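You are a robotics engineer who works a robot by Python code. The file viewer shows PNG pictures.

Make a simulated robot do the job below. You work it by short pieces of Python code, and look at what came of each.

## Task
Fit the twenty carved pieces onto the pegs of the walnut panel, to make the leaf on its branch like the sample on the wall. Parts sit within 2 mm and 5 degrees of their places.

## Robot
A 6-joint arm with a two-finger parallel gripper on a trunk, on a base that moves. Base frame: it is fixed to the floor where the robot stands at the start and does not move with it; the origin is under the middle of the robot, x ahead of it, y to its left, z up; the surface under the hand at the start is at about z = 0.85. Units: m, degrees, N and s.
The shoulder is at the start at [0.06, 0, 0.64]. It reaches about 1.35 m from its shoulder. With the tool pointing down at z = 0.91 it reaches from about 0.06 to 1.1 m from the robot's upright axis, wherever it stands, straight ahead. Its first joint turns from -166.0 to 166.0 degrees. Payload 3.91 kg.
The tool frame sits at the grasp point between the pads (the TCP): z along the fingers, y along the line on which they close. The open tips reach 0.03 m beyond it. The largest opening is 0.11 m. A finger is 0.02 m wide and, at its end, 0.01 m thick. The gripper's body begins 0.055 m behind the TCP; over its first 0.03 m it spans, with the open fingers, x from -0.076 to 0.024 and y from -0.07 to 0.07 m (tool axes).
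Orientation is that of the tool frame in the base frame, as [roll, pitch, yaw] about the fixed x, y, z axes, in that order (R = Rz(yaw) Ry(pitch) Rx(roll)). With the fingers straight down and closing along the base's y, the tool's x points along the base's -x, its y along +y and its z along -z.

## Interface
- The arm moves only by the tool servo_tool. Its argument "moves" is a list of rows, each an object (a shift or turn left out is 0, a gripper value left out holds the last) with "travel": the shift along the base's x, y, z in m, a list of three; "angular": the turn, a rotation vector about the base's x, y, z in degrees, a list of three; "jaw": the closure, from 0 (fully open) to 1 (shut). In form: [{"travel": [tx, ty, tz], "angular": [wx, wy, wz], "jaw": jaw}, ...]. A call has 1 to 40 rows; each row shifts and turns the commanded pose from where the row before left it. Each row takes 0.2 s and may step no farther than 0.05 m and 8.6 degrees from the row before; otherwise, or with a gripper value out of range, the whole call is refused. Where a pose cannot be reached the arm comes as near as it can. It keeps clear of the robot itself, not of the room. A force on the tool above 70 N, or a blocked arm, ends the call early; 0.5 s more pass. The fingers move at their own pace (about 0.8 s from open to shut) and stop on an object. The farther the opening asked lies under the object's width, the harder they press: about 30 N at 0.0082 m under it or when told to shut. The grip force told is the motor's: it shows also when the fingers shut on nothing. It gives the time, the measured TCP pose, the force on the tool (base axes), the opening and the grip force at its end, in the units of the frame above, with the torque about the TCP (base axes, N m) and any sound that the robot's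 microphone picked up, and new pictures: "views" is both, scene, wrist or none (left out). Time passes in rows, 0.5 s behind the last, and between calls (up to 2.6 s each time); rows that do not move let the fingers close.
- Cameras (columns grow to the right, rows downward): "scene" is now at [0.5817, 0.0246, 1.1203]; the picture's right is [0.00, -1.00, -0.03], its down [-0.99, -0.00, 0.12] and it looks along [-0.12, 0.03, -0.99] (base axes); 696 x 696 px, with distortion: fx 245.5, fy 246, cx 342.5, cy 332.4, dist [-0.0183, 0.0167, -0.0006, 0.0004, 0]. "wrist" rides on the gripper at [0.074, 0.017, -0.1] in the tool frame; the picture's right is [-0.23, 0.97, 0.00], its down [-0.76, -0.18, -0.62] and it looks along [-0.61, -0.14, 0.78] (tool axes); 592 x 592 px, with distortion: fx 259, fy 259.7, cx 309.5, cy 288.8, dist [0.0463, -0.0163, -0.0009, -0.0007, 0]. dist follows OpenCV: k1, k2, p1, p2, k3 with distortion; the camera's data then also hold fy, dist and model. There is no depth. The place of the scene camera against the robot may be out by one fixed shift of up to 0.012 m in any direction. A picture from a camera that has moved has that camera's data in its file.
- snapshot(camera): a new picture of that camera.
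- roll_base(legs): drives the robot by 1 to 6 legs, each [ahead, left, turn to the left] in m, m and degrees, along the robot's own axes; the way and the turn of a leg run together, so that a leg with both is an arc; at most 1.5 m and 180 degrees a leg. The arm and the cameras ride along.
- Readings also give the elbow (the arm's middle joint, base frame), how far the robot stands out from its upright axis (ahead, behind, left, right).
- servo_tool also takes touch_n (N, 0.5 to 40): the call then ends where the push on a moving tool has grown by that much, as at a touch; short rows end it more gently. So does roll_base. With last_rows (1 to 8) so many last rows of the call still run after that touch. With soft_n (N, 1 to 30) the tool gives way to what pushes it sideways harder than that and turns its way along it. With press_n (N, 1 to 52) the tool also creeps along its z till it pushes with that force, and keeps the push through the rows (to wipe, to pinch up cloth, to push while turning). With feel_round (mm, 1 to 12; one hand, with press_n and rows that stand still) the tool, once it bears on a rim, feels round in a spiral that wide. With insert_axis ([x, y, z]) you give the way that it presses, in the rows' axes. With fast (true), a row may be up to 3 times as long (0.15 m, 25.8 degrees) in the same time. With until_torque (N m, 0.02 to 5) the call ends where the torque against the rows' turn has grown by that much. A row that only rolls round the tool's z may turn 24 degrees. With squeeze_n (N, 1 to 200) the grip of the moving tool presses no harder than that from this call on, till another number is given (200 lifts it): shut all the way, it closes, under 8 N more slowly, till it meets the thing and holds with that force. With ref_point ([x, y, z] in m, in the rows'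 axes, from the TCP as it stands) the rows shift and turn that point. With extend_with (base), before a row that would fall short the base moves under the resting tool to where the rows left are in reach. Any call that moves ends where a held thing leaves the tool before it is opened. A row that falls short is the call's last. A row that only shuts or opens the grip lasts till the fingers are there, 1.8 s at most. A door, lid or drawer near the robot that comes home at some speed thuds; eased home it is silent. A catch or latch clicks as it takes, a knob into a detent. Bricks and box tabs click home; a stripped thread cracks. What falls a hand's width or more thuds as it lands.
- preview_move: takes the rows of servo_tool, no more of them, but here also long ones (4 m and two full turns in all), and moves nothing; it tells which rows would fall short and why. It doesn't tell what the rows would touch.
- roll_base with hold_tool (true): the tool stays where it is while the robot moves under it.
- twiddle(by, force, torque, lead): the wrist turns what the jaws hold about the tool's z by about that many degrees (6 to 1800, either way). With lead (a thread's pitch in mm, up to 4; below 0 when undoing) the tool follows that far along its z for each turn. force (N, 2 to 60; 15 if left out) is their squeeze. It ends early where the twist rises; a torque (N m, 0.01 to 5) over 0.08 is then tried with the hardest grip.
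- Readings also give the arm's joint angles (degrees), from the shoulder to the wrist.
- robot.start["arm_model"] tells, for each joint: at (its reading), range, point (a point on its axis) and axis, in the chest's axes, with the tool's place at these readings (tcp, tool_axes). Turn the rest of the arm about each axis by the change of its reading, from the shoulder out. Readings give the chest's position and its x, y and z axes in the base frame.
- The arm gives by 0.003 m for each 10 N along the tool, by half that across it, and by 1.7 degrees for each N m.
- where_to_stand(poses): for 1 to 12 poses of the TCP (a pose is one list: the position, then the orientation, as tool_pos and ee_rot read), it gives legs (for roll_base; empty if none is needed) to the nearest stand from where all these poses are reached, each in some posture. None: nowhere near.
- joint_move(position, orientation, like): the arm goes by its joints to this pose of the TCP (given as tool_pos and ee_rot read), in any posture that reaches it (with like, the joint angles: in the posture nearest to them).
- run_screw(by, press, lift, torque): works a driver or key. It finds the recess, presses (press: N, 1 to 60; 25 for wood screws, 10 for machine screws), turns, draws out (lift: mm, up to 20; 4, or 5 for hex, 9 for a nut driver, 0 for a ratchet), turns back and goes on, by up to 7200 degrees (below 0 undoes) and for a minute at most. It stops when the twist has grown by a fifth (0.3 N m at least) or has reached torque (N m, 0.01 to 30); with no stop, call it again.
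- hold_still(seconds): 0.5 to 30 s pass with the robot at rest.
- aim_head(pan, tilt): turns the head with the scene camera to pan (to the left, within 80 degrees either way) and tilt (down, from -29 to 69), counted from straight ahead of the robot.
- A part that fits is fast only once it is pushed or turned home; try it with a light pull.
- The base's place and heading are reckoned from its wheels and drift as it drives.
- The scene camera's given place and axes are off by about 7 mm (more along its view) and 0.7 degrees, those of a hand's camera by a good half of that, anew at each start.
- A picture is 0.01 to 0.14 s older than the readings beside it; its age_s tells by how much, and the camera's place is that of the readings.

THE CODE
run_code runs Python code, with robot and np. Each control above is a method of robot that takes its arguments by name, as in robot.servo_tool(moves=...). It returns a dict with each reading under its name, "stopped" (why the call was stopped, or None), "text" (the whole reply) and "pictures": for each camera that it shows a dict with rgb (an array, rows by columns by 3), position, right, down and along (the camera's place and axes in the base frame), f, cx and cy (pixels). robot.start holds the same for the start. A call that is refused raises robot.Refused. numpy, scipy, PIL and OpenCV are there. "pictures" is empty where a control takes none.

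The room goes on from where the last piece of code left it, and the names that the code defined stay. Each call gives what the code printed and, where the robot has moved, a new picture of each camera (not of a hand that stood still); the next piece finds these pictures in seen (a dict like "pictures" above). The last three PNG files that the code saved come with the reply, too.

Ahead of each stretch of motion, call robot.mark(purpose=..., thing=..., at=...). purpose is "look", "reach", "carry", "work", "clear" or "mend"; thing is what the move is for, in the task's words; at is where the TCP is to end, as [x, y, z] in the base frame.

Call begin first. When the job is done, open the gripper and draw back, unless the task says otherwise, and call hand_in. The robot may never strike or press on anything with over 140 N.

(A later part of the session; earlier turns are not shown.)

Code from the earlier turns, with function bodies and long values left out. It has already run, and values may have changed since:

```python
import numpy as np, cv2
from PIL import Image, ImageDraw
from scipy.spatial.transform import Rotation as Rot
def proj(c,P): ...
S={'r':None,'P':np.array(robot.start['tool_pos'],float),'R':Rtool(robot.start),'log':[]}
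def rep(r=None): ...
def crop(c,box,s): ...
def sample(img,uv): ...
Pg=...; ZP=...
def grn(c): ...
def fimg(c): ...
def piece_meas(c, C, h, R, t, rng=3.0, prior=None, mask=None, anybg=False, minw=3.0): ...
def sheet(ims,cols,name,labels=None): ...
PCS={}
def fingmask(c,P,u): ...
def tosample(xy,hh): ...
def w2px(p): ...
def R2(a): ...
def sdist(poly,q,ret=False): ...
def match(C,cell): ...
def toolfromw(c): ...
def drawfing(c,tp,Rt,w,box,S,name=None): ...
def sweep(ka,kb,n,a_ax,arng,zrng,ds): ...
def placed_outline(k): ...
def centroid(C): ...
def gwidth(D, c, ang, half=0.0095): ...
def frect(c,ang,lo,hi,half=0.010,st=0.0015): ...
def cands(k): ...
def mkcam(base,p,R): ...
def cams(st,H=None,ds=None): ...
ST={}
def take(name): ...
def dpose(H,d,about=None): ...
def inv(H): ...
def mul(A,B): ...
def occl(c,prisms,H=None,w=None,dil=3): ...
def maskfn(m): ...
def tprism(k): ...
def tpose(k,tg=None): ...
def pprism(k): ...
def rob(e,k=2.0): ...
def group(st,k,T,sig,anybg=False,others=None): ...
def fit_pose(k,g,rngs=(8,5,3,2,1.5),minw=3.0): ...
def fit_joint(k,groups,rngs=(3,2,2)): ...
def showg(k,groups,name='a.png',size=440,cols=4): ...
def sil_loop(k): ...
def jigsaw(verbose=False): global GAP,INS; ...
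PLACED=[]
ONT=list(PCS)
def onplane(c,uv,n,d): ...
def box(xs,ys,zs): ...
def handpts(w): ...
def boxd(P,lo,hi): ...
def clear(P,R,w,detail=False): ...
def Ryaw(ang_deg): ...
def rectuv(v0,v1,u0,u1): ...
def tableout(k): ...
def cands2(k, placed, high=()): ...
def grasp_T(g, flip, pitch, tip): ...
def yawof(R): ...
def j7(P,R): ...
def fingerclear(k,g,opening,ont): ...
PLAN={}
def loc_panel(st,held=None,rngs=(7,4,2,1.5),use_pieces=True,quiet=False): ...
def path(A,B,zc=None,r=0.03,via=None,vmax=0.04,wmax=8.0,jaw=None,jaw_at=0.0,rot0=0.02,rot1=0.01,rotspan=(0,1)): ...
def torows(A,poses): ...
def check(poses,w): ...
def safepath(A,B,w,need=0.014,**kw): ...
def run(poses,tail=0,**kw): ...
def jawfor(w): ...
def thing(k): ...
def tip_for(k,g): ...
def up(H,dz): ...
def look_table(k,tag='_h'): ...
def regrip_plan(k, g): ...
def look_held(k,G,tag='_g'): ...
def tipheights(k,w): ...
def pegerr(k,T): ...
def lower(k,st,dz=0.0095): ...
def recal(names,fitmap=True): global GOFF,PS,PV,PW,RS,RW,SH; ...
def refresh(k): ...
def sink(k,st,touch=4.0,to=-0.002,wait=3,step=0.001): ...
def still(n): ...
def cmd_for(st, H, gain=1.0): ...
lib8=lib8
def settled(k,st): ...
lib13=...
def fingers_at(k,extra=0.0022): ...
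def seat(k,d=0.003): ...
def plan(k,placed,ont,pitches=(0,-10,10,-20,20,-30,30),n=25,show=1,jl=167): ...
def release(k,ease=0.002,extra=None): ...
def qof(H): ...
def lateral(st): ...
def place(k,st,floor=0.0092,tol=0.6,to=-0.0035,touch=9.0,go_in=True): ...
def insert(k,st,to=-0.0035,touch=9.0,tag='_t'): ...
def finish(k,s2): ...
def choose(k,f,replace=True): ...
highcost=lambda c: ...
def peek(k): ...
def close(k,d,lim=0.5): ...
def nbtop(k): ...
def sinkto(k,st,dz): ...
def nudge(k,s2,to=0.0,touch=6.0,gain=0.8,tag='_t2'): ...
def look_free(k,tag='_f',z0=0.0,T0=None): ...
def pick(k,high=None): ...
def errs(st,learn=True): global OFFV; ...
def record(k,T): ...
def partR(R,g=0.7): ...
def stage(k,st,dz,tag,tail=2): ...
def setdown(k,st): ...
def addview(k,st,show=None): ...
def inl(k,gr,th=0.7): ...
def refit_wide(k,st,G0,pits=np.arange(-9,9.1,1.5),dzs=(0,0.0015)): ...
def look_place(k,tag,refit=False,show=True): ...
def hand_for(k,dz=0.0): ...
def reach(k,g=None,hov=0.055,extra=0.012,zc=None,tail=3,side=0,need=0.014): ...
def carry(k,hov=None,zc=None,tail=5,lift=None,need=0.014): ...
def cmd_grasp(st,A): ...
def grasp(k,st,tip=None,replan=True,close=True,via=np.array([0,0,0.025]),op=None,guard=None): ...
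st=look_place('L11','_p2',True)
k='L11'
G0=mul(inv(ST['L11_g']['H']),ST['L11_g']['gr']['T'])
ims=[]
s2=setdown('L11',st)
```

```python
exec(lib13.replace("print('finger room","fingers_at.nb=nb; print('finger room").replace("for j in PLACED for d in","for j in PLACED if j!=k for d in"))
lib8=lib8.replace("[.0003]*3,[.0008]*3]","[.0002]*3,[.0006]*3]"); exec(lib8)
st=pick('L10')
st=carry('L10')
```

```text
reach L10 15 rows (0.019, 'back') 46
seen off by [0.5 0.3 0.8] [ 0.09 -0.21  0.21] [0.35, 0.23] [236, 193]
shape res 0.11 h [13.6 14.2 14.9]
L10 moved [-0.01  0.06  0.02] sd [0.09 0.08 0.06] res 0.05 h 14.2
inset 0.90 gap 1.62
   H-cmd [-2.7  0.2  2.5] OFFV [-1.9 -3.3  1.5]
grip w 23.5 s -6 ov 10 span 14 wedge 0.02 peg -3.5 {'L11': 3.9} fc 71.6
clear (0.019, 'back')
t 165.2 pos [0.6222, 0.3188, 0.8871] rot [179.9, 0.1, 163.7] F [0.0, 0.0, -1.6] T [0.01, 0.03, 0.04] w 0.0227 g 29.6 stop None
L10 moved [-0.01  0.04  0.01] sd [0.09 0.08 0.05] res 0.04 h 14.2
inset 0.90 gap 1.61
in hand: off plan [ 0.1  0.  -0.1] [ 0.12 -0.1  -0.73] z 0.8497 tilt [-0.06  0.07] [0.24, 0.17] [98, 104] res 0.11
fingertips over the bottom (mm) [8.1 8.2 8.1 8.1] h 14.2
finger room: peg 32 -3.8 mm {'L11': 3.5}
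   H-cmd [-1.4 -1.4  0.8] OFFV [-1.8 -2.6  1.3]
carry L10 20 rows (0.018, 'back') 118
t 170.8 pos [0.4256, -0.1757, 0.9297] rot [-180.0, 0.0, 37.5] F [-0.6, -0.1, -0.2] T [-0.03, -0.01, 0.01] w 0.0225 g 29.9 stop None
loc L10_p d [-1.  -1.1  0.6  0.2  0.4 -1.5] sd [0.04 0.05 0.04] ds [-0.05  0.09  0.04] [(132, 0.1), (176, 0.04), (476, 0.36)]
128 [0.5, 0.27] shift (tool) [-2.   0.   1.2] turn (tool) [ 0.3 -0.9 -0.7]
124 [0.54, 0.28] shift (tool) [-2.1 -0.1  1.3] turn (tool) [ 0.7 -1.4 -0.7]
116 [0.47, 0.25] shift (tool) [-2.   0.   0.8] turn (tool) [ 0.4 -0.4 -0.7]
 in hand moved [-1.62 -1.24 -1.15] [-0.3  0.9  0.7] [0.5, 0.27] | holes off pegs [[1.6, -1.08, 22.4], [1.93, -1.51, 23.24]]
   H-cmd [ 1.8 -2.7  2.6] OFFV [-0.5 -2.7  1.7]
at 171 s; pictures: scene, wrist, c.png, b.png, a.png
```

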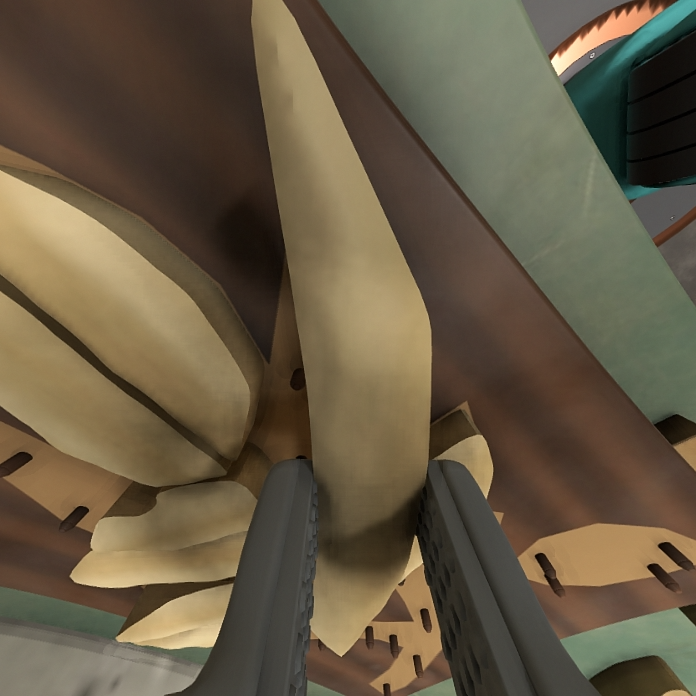

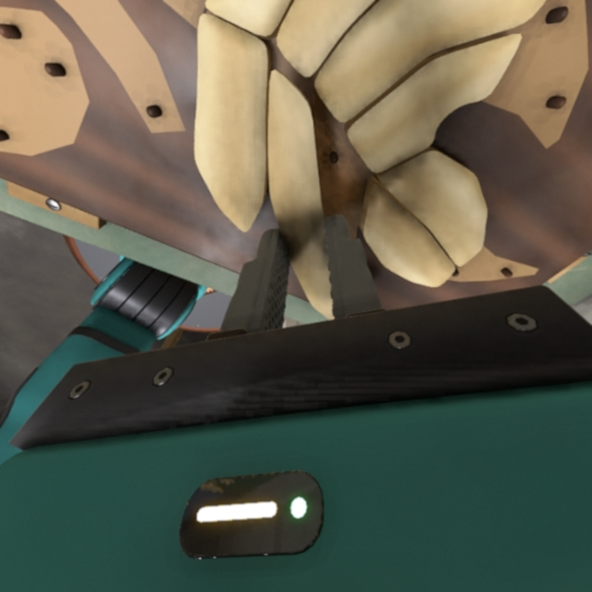

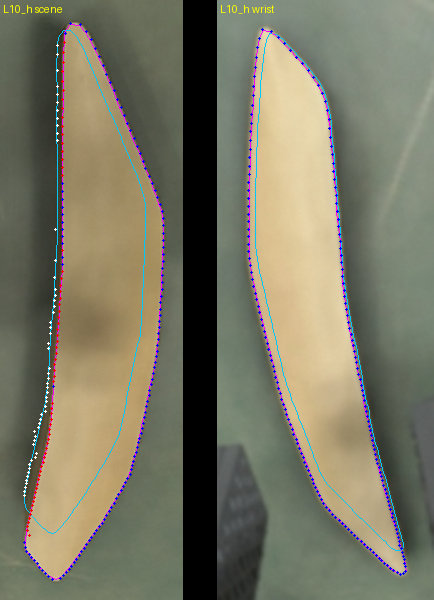

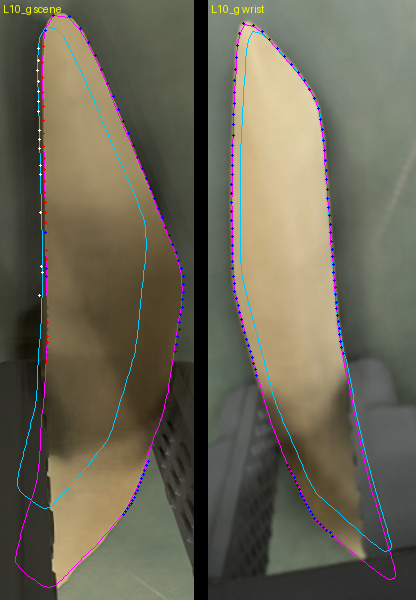

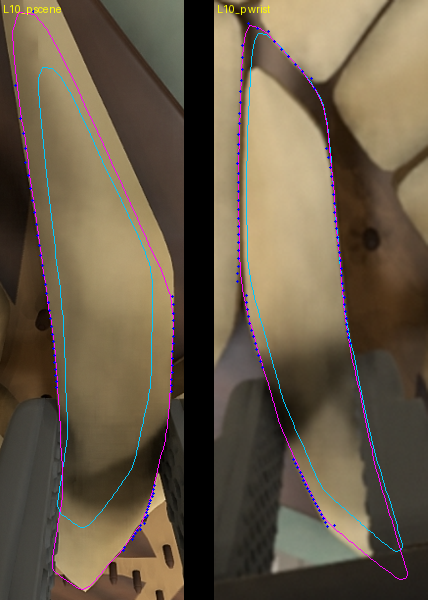

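```python
def refit_wide(k,st,G0,pits=(-4,-2,0,2,4),dxs=(-0.006,-0.003,0,0.003,0.006),dzs=(0.0005,),keep=6):
    H=st['H']; out=[]; piv=H[0]+H[1]@np.array([0,0,0.028]); base=group(st,k,mul(H,G0),[.002,.001,.002,.02,.02,.012],anybg=True,others=[])
    for pit in pits:
        for dx in dxs:
            for dz in dzs:
                T=dpose(mul(H,G0),np.r_[H[1][:,0]*dx+H[1][:,2]*dz,H[1][:,1]*np.radians(pit)],about=piv)
                gr=dict(base,T=T,T0=T); fit_pose(k,gr,rngs=(5,3,1.5)); out.append((inl(k,gr),gr))
    out.sort(key=lambda o:-o[0]); T0=mul(H,G0)
    for n,gr in out[:3]: print(n,gr['e'],'shift (tool)',(H[1].T@(gr['T'][0]-T0[0])*1e3).round(1),'turn (tool)',np.degrees(Rot.from_matrix(H[1].T@gr['T'][1]@T0[1].T@H[1]).as_rotvec()).round(1))
    gr=out[0][1]; gr['T0']=gr['T']; fit_pose(k,gr,rngs=(3,2,1.5)); showg(k,[gr],size=700); return gr
k='L10'; G0=mul(inv(ST['L10_g']['H']),ST['L10_g']['gr']['T'])
gr=refit_wide(k,st,G0,pits=(-12,-8,-4,0,4,8,12),dxs=np.arange(-0.015,0.0031,0.003))
sheet([crop(ST['L10_g']['w'],(220,30,390,330),3),crop(st['w'],(220,30,390,330),3)],2,'b.png')
```

```text
173 [0.36, 0.11] shift (tool) [-7.6  0.2  1.4] turn (tool) [-0.9  0.4 -1.5]
156 [0.38, 0.15] shift (tool) [-7.3 -0.5  2.9] turn (tool) [ 0.3  1.4 -1.2]
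153 [0.36, 0.14] shift (tool) [-7.3 -0.5  2.9] turn (tool) [ 0.3  1.5 -1.1]
at 171 s; pictures: a.png, b.png
```

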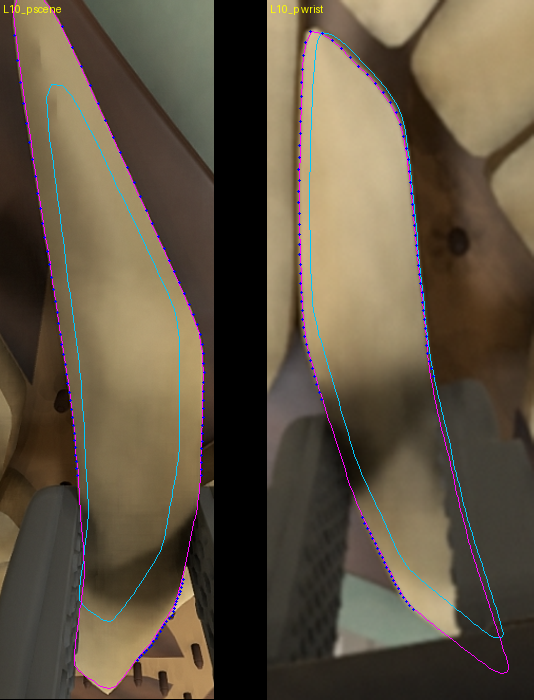

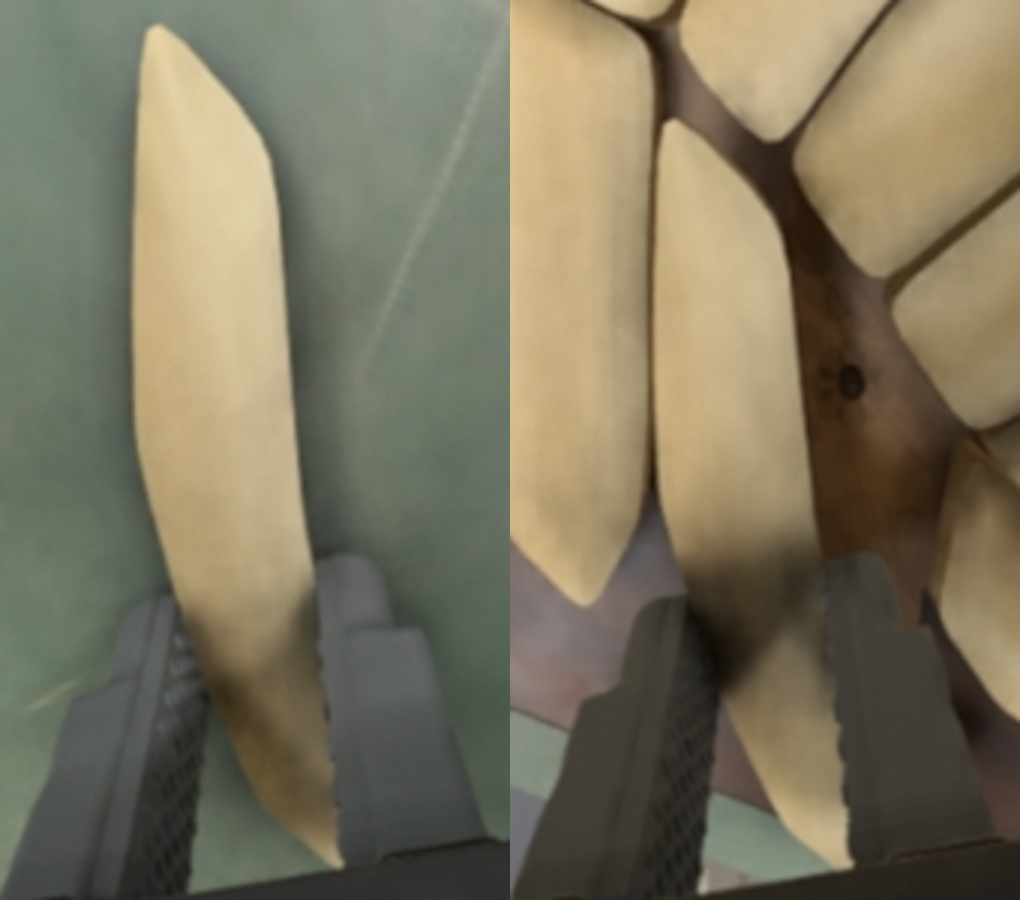

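```python
PCS[k]['G']=mul(inv(st['H']),gr['T']); st['err']=pegerr(k,gr['T']); print(st['err'].round(1).tolist(),tipheights(k,0.0225)); fingers_at(k)
st=stage(k,st,nbtop(k)+0.0005,'_q'); rep(); showg(k,[st['gr']],size=700)
```

```text
[[-3.0, -4.3, 22.6], [-2.3, -5.3, 22.7]] [9.49   9.5041 9.7874 9.8015]
finger room: peg 32 3.2 mm {'L11': -2.2}
loc L10_q d [-1.3 -0.5  0.3  0.1 -1.  -1.6] sd [0.04 0.05 0.05] ds [-0.12  0.08  0.02] [(122, 0.11), (159, 0.05), (467, 0.36)]
 in hand moved [-0.03 -0.01  0.04] [-0.  0. -0.] [0.26, 0.11] | holes off pegs [[-1.81, -0.54, 18.03], [-1.54, -0.92, 18.17]]
t 172.1 pos [0.4267, -0.1728, 0.9261] rot [-179.9, 0.2, 36.6] F [0.0, 0.1, -0.6] T [0.01, 0.03, -0.02] w 0.0225 g 30.5 stop None
at 172 s; pictures: scene, wrist, a.png
```

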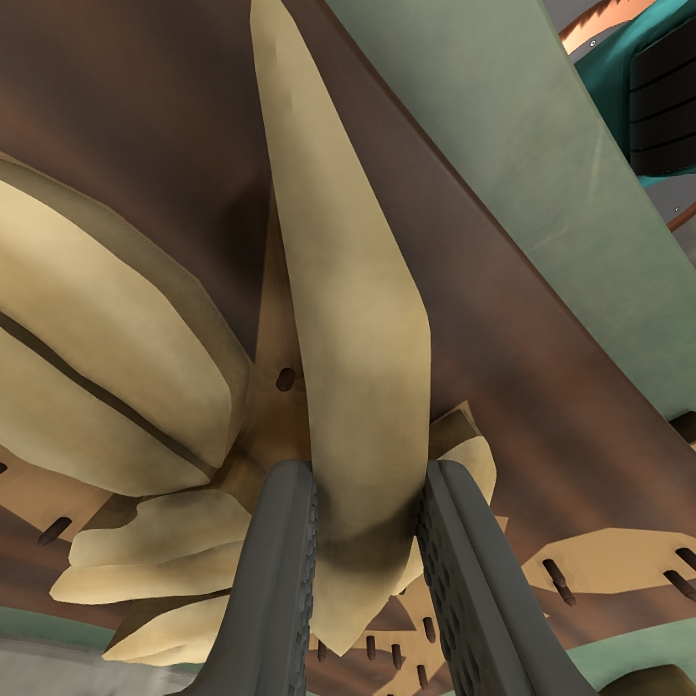

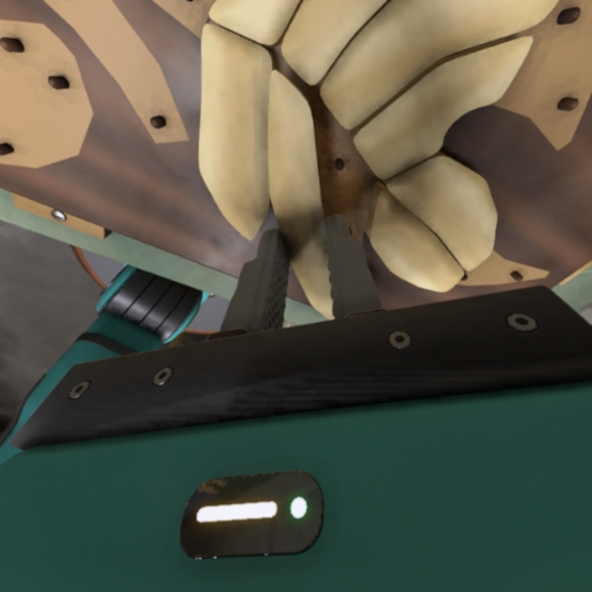

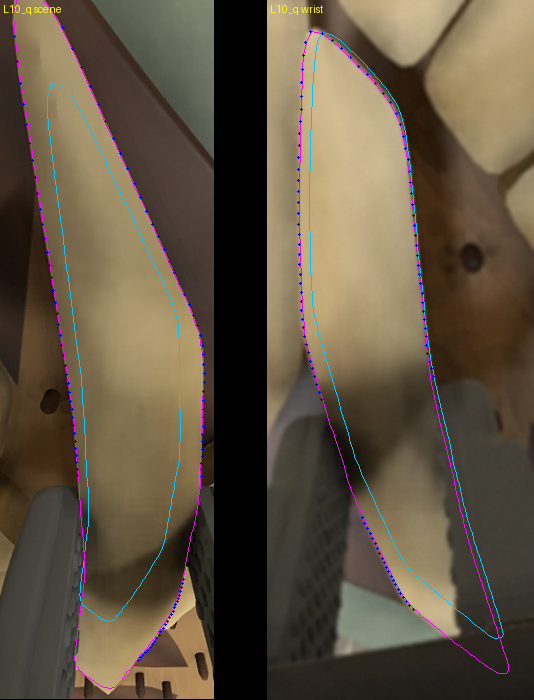

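```python
st=stage(k,st,0.0088,'_r')
if lateral(st)>1.5: st=stage(k,st,0.0082,'_r2')
if lateral(st)<1.5: s2=insert(k,st,to=-0.003,touch=7.0)
```

```text
loc L10_r d [-0.4 -0.9  0.2 -0.3 -0.2 -1.9] sd [0.03 0.04 0.05] ds [-0.2   0.11 -0.02] [(94, 0.12), (135, 0.05), (420, 0.39)]
 in hand moved [-0.07 -0.07  0.08] [-0.1 -0.   0. ] [0.28, 0.1] | holes off pegs [[-1.4, -1.19, 8.13], [-1.34, -1.27, 7.93]]
loc L10_r2 d [-0.8 -1.1  0.2 -0.6  0.1 -1.6] sd [0.03 0.04 0.05] ds [-0.22  0.07 -0.02] [(100, 0.11), (140, 0.05), (424, 0.38)]
 in hand moved [-0.11 -0.07  0.07] [-0.1  0.  -0. ] [0.23, 0.11] | holes off pegs [[-0.81, -0.34, 8.71], [-0.97, -0.12, 8.54]]
t 177.0 F [1.9, -0.2, 1.4] T [0.01, -0.04, 0.03] stopped in row 10: the force on the tool changed by as much  
loc L10_t d [-0.8 -0.7  0.1  0.1  0.4 -1.2] sd [0.04 0.04 0.08] ds [-0.15  0.1   0.04] [(43, 0.19), (118, 0.06), (375, 0.42)]
 in hand moved [-0.03 -0.02  0.01] [-0. -0.  0.] [0.25, 0.11] | holes off pegs [[0.07, -0.39, -0.53], [0.13, -0.46, -0.38]]
 piece itself: [[0.03, -0.4, -0.51], [0.1, -0.49, -0.38]] tilt [-0.5  0.9]
at 177 s; pictures: scene, wrist, a.png
```

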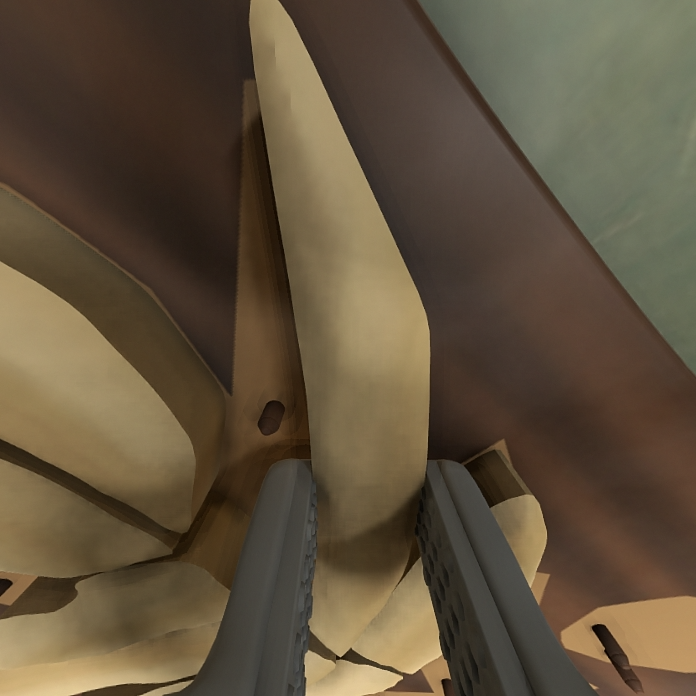

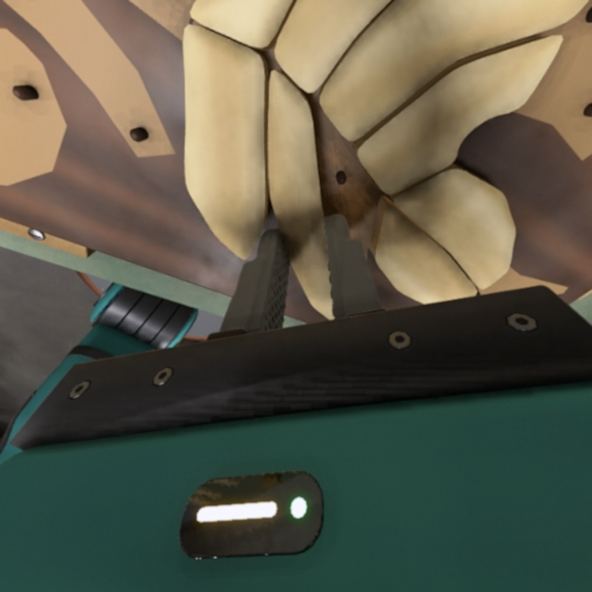

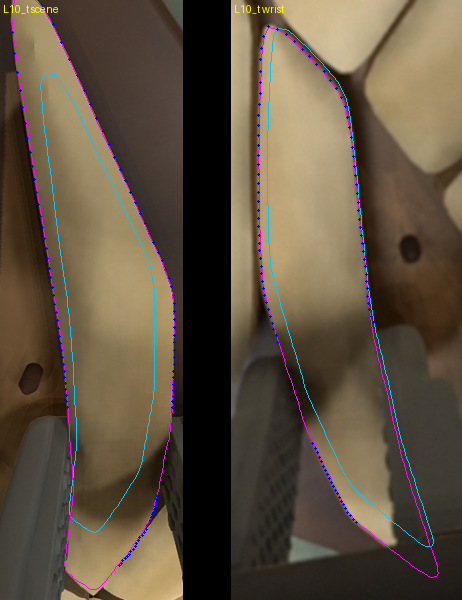

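```python
record(k,s2['gr']['T']); H=s2['H']; cL=centroid(placed_outline('L11')); y=H[1][:,1]*np.sign((H[0][:2]-cL)@H[1][:2,1]); x=H[1][:,0]*np.sign((H[0][:2]-PCS['L2']['fix'][:2])@H[1][:2,0])
robot.mark(purpose='clear',thing=thing(k),at=[float(v) for v in S['P']+[0,0,0.03]])
P=S['P']+y*0.0007+[0,0,0.0005]; run([(P,S['R'],jawfor(S['r']['grip_width']+0.0042))]); rep()
PLAN['L9']=plan('L9',PLACED,ONT,pitches=(0,),show=6)
```

```text
t 177.5 pos [0.4275, -0.1707, 0.9061] rot [-179.9, 0.1, 36.0] F [-0.3, 0.2, 0.0] T [-0.04, 0.02, 0.0] w 0.026 g 0.0 stop None
L9 tot 2.2 ang 111 w 25 s -1 ov 1 span 18 wedge 0.26 peg 67.8 nb {'L7': -10.5, 'L10': -11.3} | pitch 0 yaw -202>21 j7 -143>-49 (0.024, 'back') (0.041, 'bench') fc 53
L9 tot 2.2 ang 111 w 24 s -3 ov 1 span 18 wedge 0.25 peg 67.2 nb {'L7': -10.5, 'L10': -11.3} | pitch 0 yaw -202>21 j7 -144>-49 (0.023, 'back') (0.041, 'bench') fc 52
L9 tot 2.2 ang 110 w 26 s 2 ov 1 span 18 wedge 0.28 peg 69.2 nb {'L7': -10.3, 'L10': -11.4} | pitch 0 yaw -204>20 j7 -142>-47 (0.028, 'back') (0.041, 'bench') fc 57
L9 tot 2.2 ang 111 w 26 s 2 ov 1 span 15 wedge 0.26 peg 69.1 nb {'L7': -10.6, 'L10': -11.2} | pitch 0 yaw -202>21 j7 -143>-48 (0.027, 'back') (0.041, 'bench') fc 56
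L9 tot 2.2 ang 110 w 25 s 0 ov 1 span 18 wedge 0.29 peg 68.5 nb {'L7': -10.4, 'L10': -11.4} | pitch 0 yaw -204>20 j7 -142>-47 (0.027, 'back') (0.041, 'bench') fc 56
L9 tot 2.2 ang 110 w 25 s -1 ov 1 span 18 wedge 0.29 peg 67.8 nb {'L7': -10.5, 'L10': -11.4} | pitch 0 yaw -204>20 j7 -142>-47 (0.025, 'back') (0.041, 'bench') fc 54
at 178 s; pictures: scene, wrist
```

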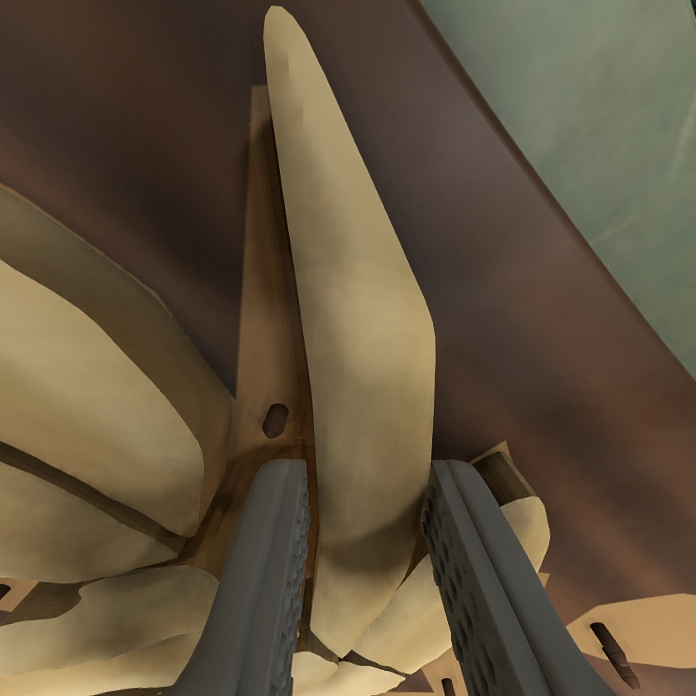

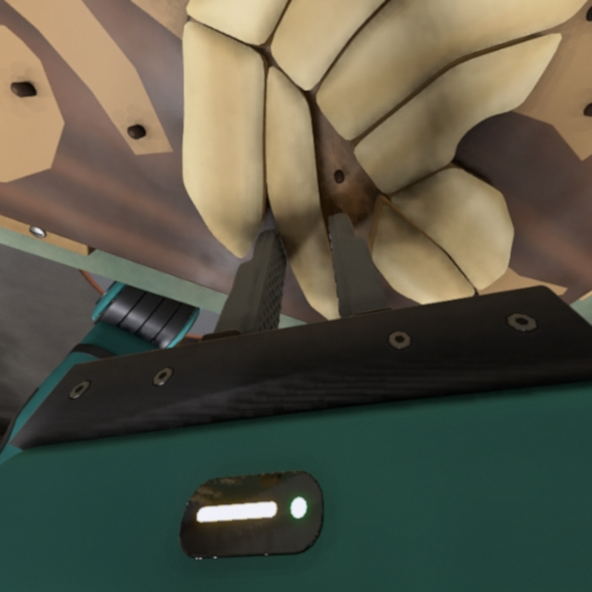

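```python
P=S['P']-y*0.0003; run([(P+[0,0,0.005],S['R'],None),(P+[0,0,0.016],S['R'],None)])
sf=look_free('L10')
if sf['own'][:,2].max()<0.6:
    HIGHG=0.004
    st=pick('L9')
```

```text
from 0.0 -> [[0.16, -0.25, -0.55], [0.18, -0.27, -0.42]] tilt [ 0.3 -0.2] inliers 300 [0.21, 0.11]
 from 0.004 -> [[0.44, -0.38, 0.76], [0.46, -0.39, -0.01]] tilt [-1.1 -0.3] inliers 236 [0.44, 0.15]
reach L9 40 rows (0.019, 'sample') 144
seen off by [ 0.3  0.5 -0.8] [-0.33  0.02 -0.05] [0.24, 0.17] [192, 208]
shape res 0.07 h [16.  16.4 17. ]
L9 moved [ 0.12  0.09 -0.03] sd [0.12 0.08 0.04] res 0.05 h 16.4
inset 0.89 gap 1.60
   H-cmd [-1.6 -4.3  0.3] OFFV [-0.9 -3.2  1.2]
grip w 25.1 s 0 ov 1 span 4 wedge 0.19 peg 67.9 {'L7': -13.9, 'L6': 2.0, 'L10': -11.5} fc 49.8
clear (0.019, 'back')
t 188.9 pos [0.6319, 0.1403, 0.8899] rot [179.9, 0.4, -11.8] F [0.3, -0.7, -0.6] T [-0.02, 0.0, 0.02] w 0.0362 g 0.0 stop None
hand off its grip pose (mm) [-0.22 -1.98 -0.39] [0.23, 0.17]
t 189.4 pos [0.6299, 0.1384, 0.8914] rot [179.8, -0.1, -11.9] F [0.9, 0.2, 0.8] T [0.01, 0.05, -0.03] w 0.0243 g 30.2 stop None
L9 moved [ 0.02  0.02 -0.  ] sd [0.12 0.08 0.04] res 0.05 h 16.3
inset 0.89 gap 1.59
in hand: off plan [-0.1 -0.3 -0.9] [ 0.33  0.04 -1.03] z 0.8499 tilt [-0.19 -0.11] [0.23, 0.18] [161, 120] res 0.08
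fingertips over the bottom (mm) [11.6 11.6 11.4 11.4] h 16.3
finger room: peg 38 67.7 mm {'L7': -13.6, 'L6': 2.7, 'L10': -11.6}
at 189 s; pictures: scene, wrist, c.png, a.png, b.png
```

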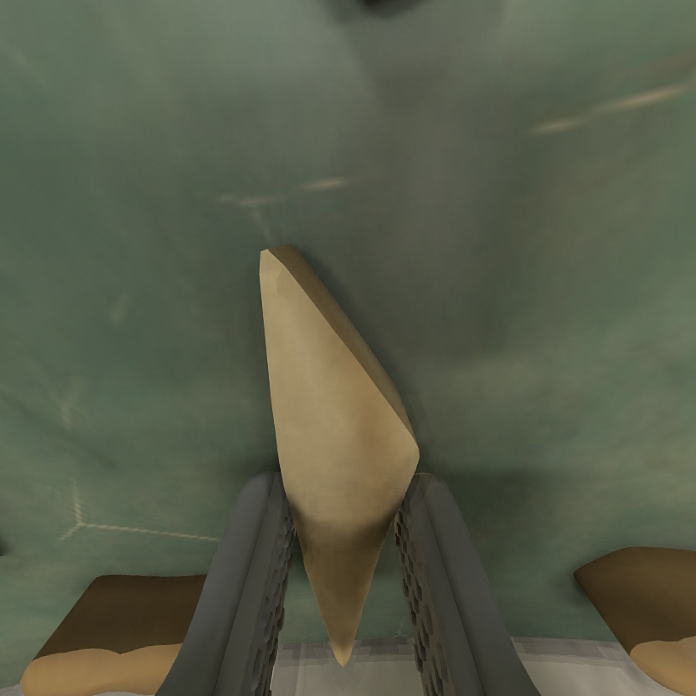

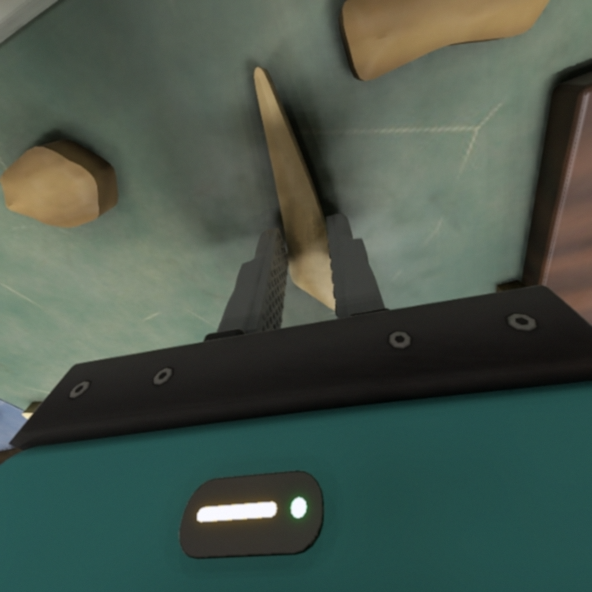

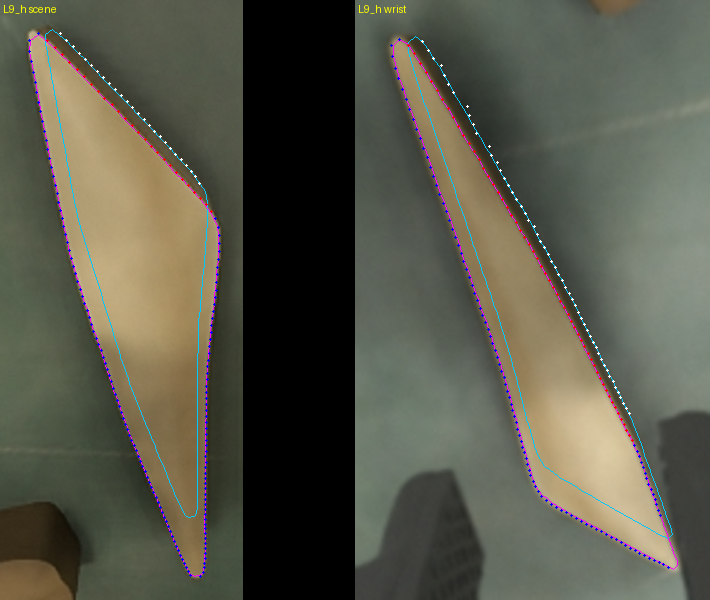

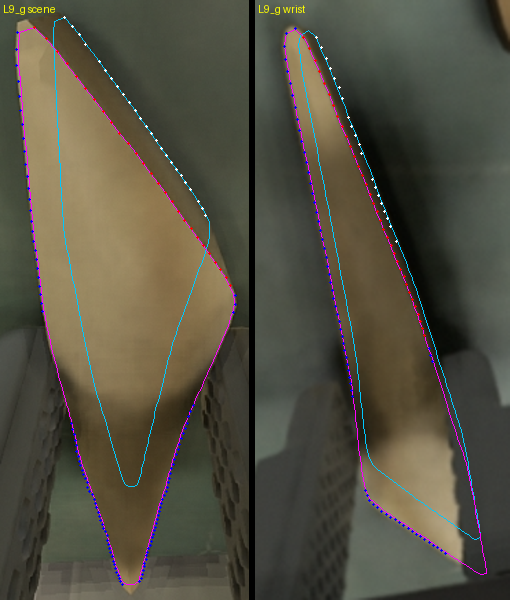

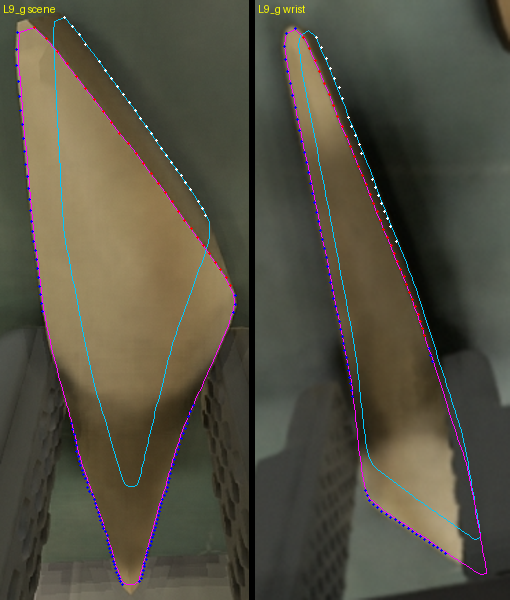

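```python
k='L9'; robot.mark(purpose='carry',thing=thing(k),at=[float(v) for v in hand_for(k)[0]])
run([(S['P']+[0,0,0.008],S['R'],None),(S['P']+[0,0,0.02],S['R'],None)]); rep()
def check_held(k,tag='_l'):
    s_=take(k+tag); T=mul(s_['H'],PCS[k]['G']); gr=group(s_,k,T,[.002,.002,.002,.02,.02,.03]); fit_pose(k,gr); H=s_['H']
    d=H[1].T@(gr['T'][0]-T[0])*1e3; print('held: shift',d.round(2),'turn',np.degrees(Rot.from_matrix(H[1].T@gr['T'][1]@T[1].T@H[1]).as_rotvec()).round(2),gr['e']); PCS[k]['G']=mul(inv(H),gr['T']); s_['gr']=gr; return np.linalg.norm(d)
if check_held(k)<0.6: st=carry(k)
```

```text
t 190.4 pos [0.6311, 0.139, 0.9102] rot [179.8, -0.1, -11.9] F [0.8, 0.8, 0.0] T [0.02, 0.01, -0.03] w 0.0243 g 30.5 stop None
held: shift [-0.07  0.02 -0.03] turn [-0.18 -0.2   0.01] [0.22, 0.11]
carry L9 21 rows (0.015, 'sample') 154
t 195.6 pos [0.4345, -0.1961, 0.9306] rot [179.7, 0.1, -148.9] F [0.0, -0.2, 0.0] T [0.01, 0.01, 0.04] w 0.0243 g 30.0 stop None
loc L9_p d [-0.  -2.2  0.6 -0.4  2.2  3.5] sd [0.05 0.07 0.05] ds [-0.24  0.49  0.17] [(80, 0.12), (152, 0.06), (566, 0.58)]
238 [0.21, 0.49] shift (tool) [-0.4  0.3  0. ] turn (tool) [ 0.1  0.1 -0.1]
238 [0.21, 0.5] shift (tool) [-0.4  0.3  0. ] turn (tool) [ 0.1  0.1 -0.1]
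235 [0.22, 0.48] shift (tool) [-0.5  0.3  0. ] turn (tool) [ 0.1  0.  -0.1]
 in hand moved [ 0.18  0.49 -0.03] [-0.1  0.   0.1] [0.2, 0.51] | holes off pegs [[-1.89, -1.37, 21.92], [-1.74, -1.58, 21.91]]
   H-cmd [-2.8 -5.4  0.5] OFFV [-1.6 -4.   1. ]
at 196 s; pictures: scene, wrist, a.png
```

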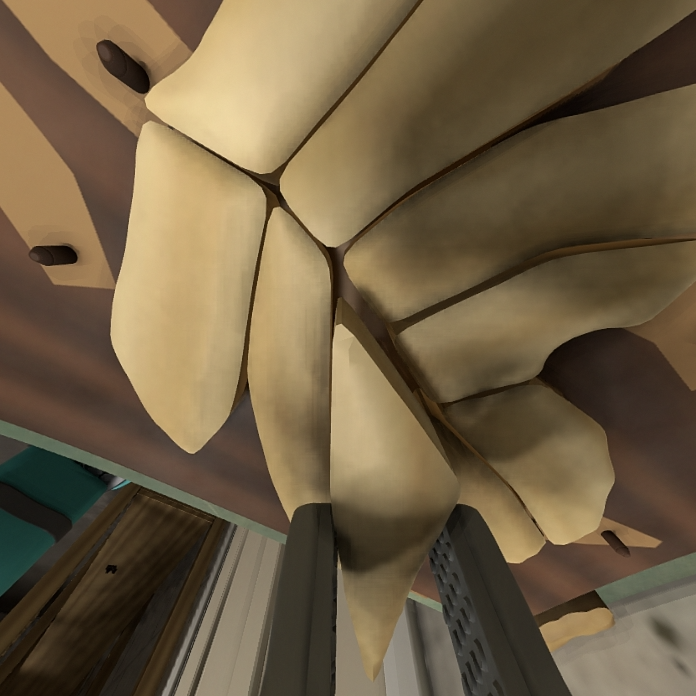

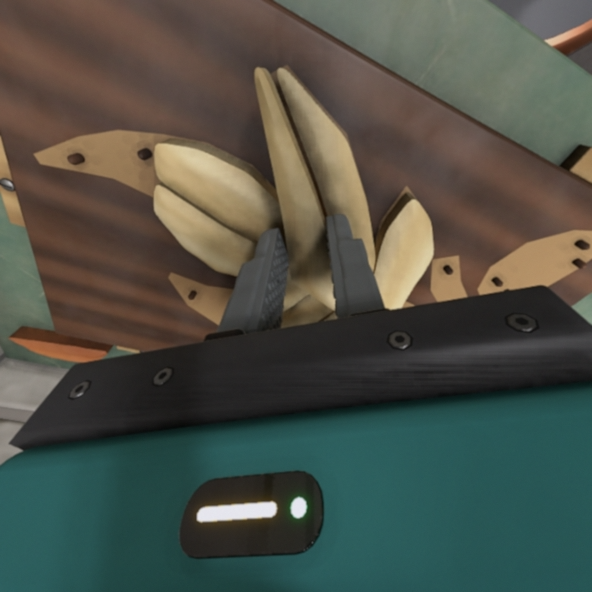

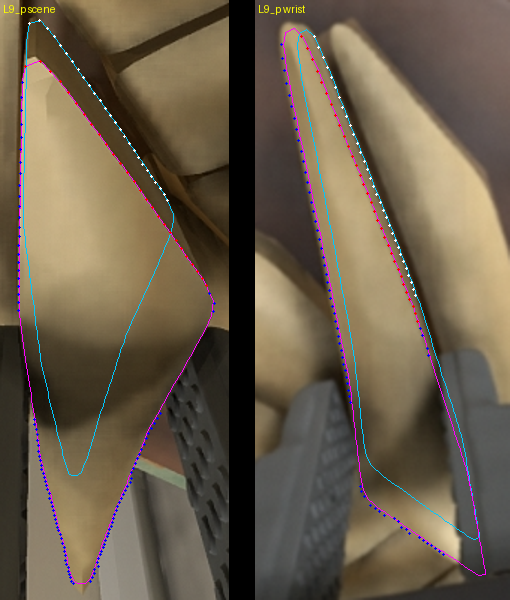

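```python
PCS[k]['G']=mul(inv(ST['L9_l']['H']),ST['L9_l']['gr']['T']); st['err']=pegerr(k,mul(st['H'],PCS[k]['G'])); print(st['err'].round(2).tolist())
s2=setdown(k,st)
```

```text
[[-2.05, -1.88, 22.02], [-1.93, -2.06, 21.93]]
loc L9_q d [-0.1 -2.2 -0.   0.7  2.1  3.9] sd [0.05 0.07 0.05] ds [-0.1   0.32  0.07] [(69, 0.09), (153, 0.07), (532, 0.57)]
 in hand moved [0.12 0.33 0.04] [-0.1  0.1  0. ] [0.2, 0.32] | holes off pegs [[-0.17, 0.1, 18.68], [-0.04, -0.09, 18.61]]
loc L9_r d [-0.5 -1.6 -0.3  2.3  2.5  3. ] sd [0.05 0.07 0.05] ds [-0.1   0.33  0.06] [(27, 0.06), (137, 0.07), (452, 0.56)]
 in hand moved [ 0.01 -0.09 -0.06] [-0.3 -0.1  0. ] [0.28, 0.41] | holes off pegs [[0.42, 0.89, 8.8], [0.36, 0.98, 8.81]]
t 199.7 F [0.7, 0.6, 0.7] T [0.03, -0.01, 0.02] stopped in row 6: the force on the tool changed by as much a 
loc L9_t d [-0.5 -1.8 -0.   2.2  2.9  2.7] sd [0.05 0.07 0.05] ds [-0.13  0.53  0.11] [(11, 0.14), (125, 0.08), (444, 0.51)]
228 [0.3, 0.5] shift (tool) [0.4 0.7 0.3] turn (tool) [-2.   0.8 -0.1]
218 [0.3, 0.49] shift (tool) [0.6 0.6 0.4] turn (tool) [-1.7  1.1 -0.2]
191 [0.47, 0.47] shift (tool) [ 0.  -0.8 -0.2] turn (tool) [ 3.3  0.4 -0.1]
 in hand moved [-0.39  0.65  0.13] [1.7 1.3 0.1] [0.27, 0.5] | holes off pegs [[-0.37, 0.3, 5.31], [-0.39, 0.34, 5.37]]
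 piece itself: [[-0.37, 0.3, 5.31], [-0.39, 0.34, 5.37]] tilt [ 1.1 -1.4]
at 200 s; pictures: scene, wrist, a.png
```

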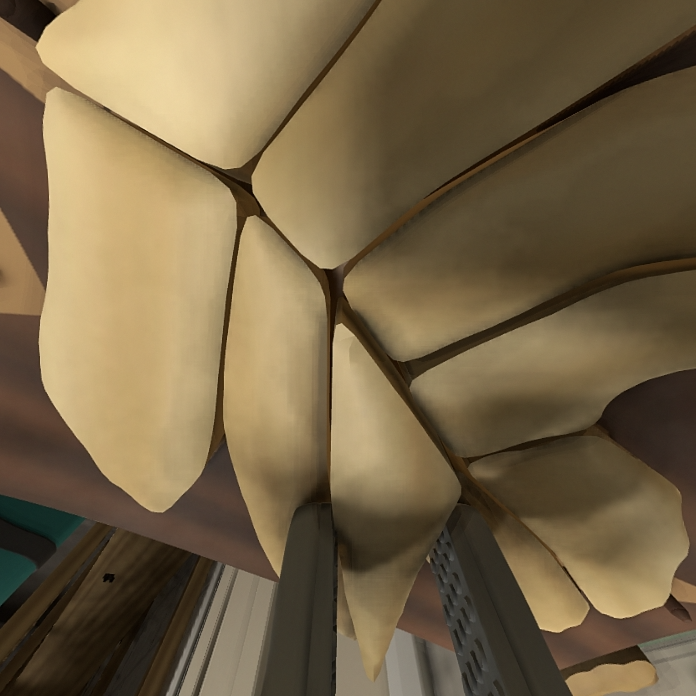

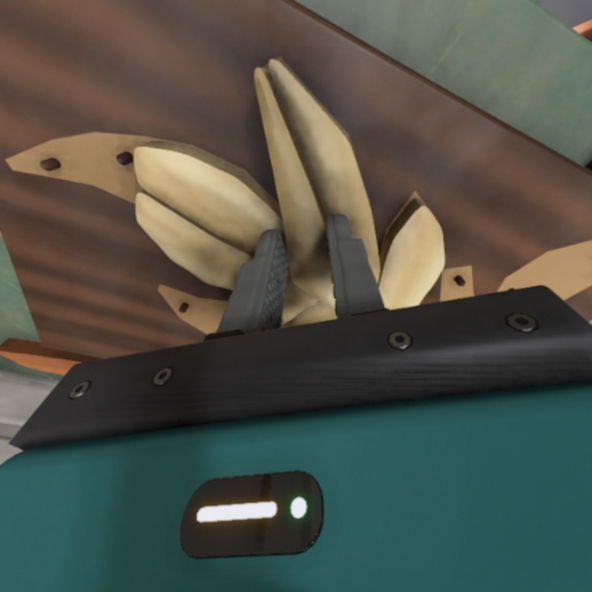

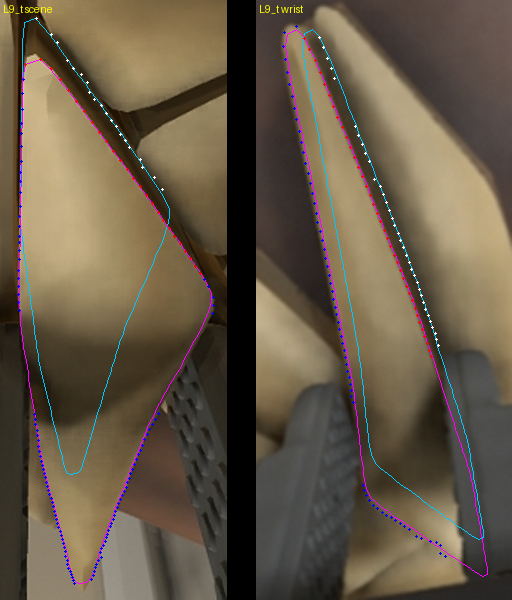

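```python
release('L9',ease=0.0005); sf=look_free('L9')
```

```text
t 200.7 pos [0.4353, -0.1948, 0.9164] rot [-179.9, -0.4, -149.3] F [-0.9, 0.3, 0.4] T [0.02, 0.0, -0.02] w 0.0318 g 0.1 stop None
 from 0.0 -> [[-0.34, 0.85, -0.05], [-0.35, 0.86, -0.15]] tilt [ 0.8 -1.4] inliers 168 [0.52, 0.69]
 from 0.004 -> [[0.35, 0.08, 1.08], [0.38, 0.04, 1.29]] tilt [-0.8  1.7] inliers 226 [0.25, 0.32]
at 201 s; pictures: scene, wrist, a.png
```

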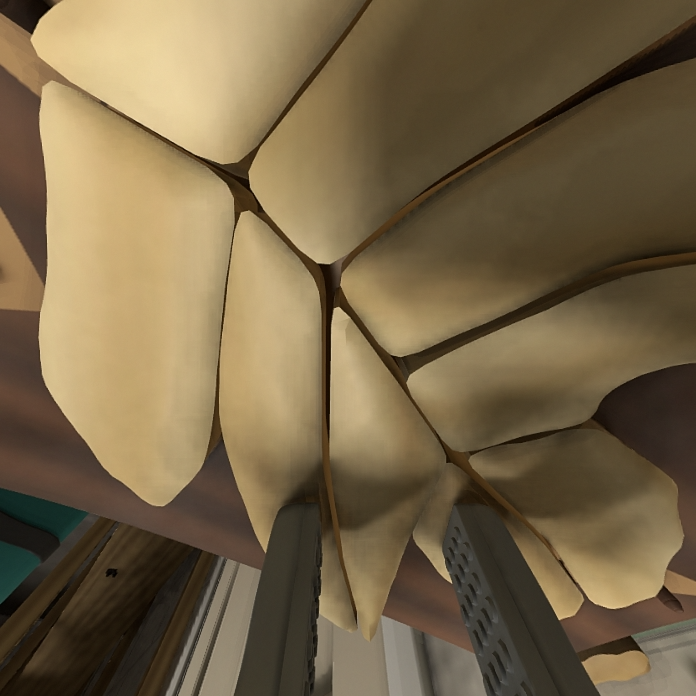

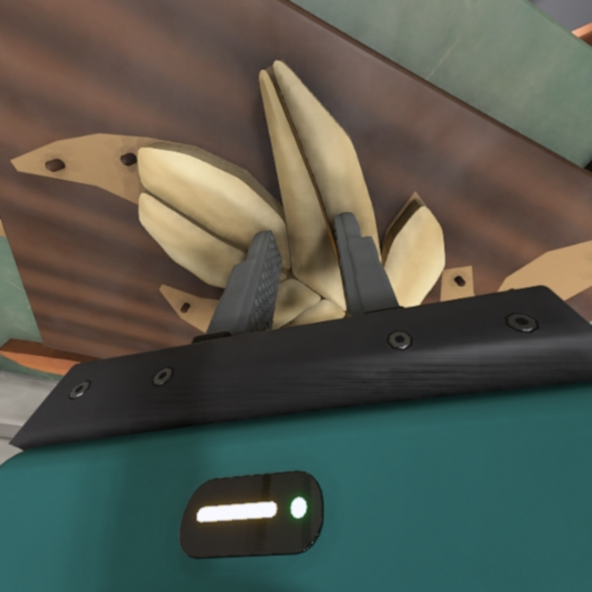

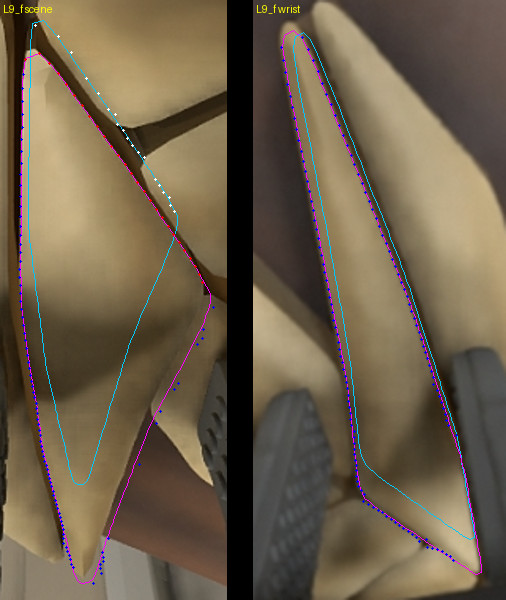

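```python
_pm=piece_meas
def rim_meas(c,C,h,R,t,rng=3.0,prior=None,mask=None,anybg=False,minw=3.0):
    m=_pm(c,C,h,R,t,rng,prior,mask,anybg,minw); m=m[m[:,1]>0]
    if len(m):
        im=fimg(c); a=sample(im,(m[:,3:5]-1.8*m[:,5:7])[None])[0].sum(1); b=sample(im,(m[:,3:5]+1.8*m[:,5:7])[None])[0].sum(1); m=m[a>b*1.04]
    return m
def verify(k,st,zs=np.arange(-1.5,5.1,1.0),show=True,quiet=False):
    global piece_meas
    piece_meas=rim_meas
    try:
        base=group(st,k,tpose(k),[.0005,.0005,.0005,.004,.004,.008],anybg=True,others=[]); out=[]
        for z in zs:
            T=up(tpose(k),z*1e-3); gr=dict(base,T=T,T0=T); fit_pose(k,gr,rngs=(3,2,1.5)); out.append((inl(k,gr),z,gr))
        n,z,gr=max(out,key=lambda o:o[0]); gr['T0']=gr['T']; gr['sig']=np.array([.0005,.0005,.001,.01,.01,.008]); fit_pose(k,gr,rngs=(2,1.5))
        if not quiet: print([(float(o[1]),int(o[0])) for o in out])
        own=pegerr(k,gr['T']); print(k,'holes',own.round(2).tolist(),'tilt',np.degrees(gr['T'][1][:2,2]).round(1),gr['e'],inl(k,gr))
        if show: showg(k,[gr],size=700)
    finally: piece_meas=_pm
    return gr,own
gr,own=verify('L9',sf)
s_=dict(sf); s_['ds']=np.zeros(6); gr0,own0=verify('L9',s_,show=False)
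```

```text
[(-1.5, 86), (-0.5, 87), (0.5, 185), (1.5, 178), (2.5, 178), (3.5, 170), (4.5, 146)]
L9 holes [[-0.45, 0.28, -0.7], [-0.43, 0.25, -0.19]] tilt [0.6 0.4] [0.24, 0.62] 173
[(-1.5, 227), (-0.5, 225), (0.5, 218), (1.5, 210), (2.5, 132), (3.5, 73), (4.5, 74)]
L9 holes [[-0.2, -0.38, -0.96], [-0.25, -0.3, -0.77]] tilt [0.3 0. ] [0.18, 0.18] 226
at 201 s; pictures: a.png
```

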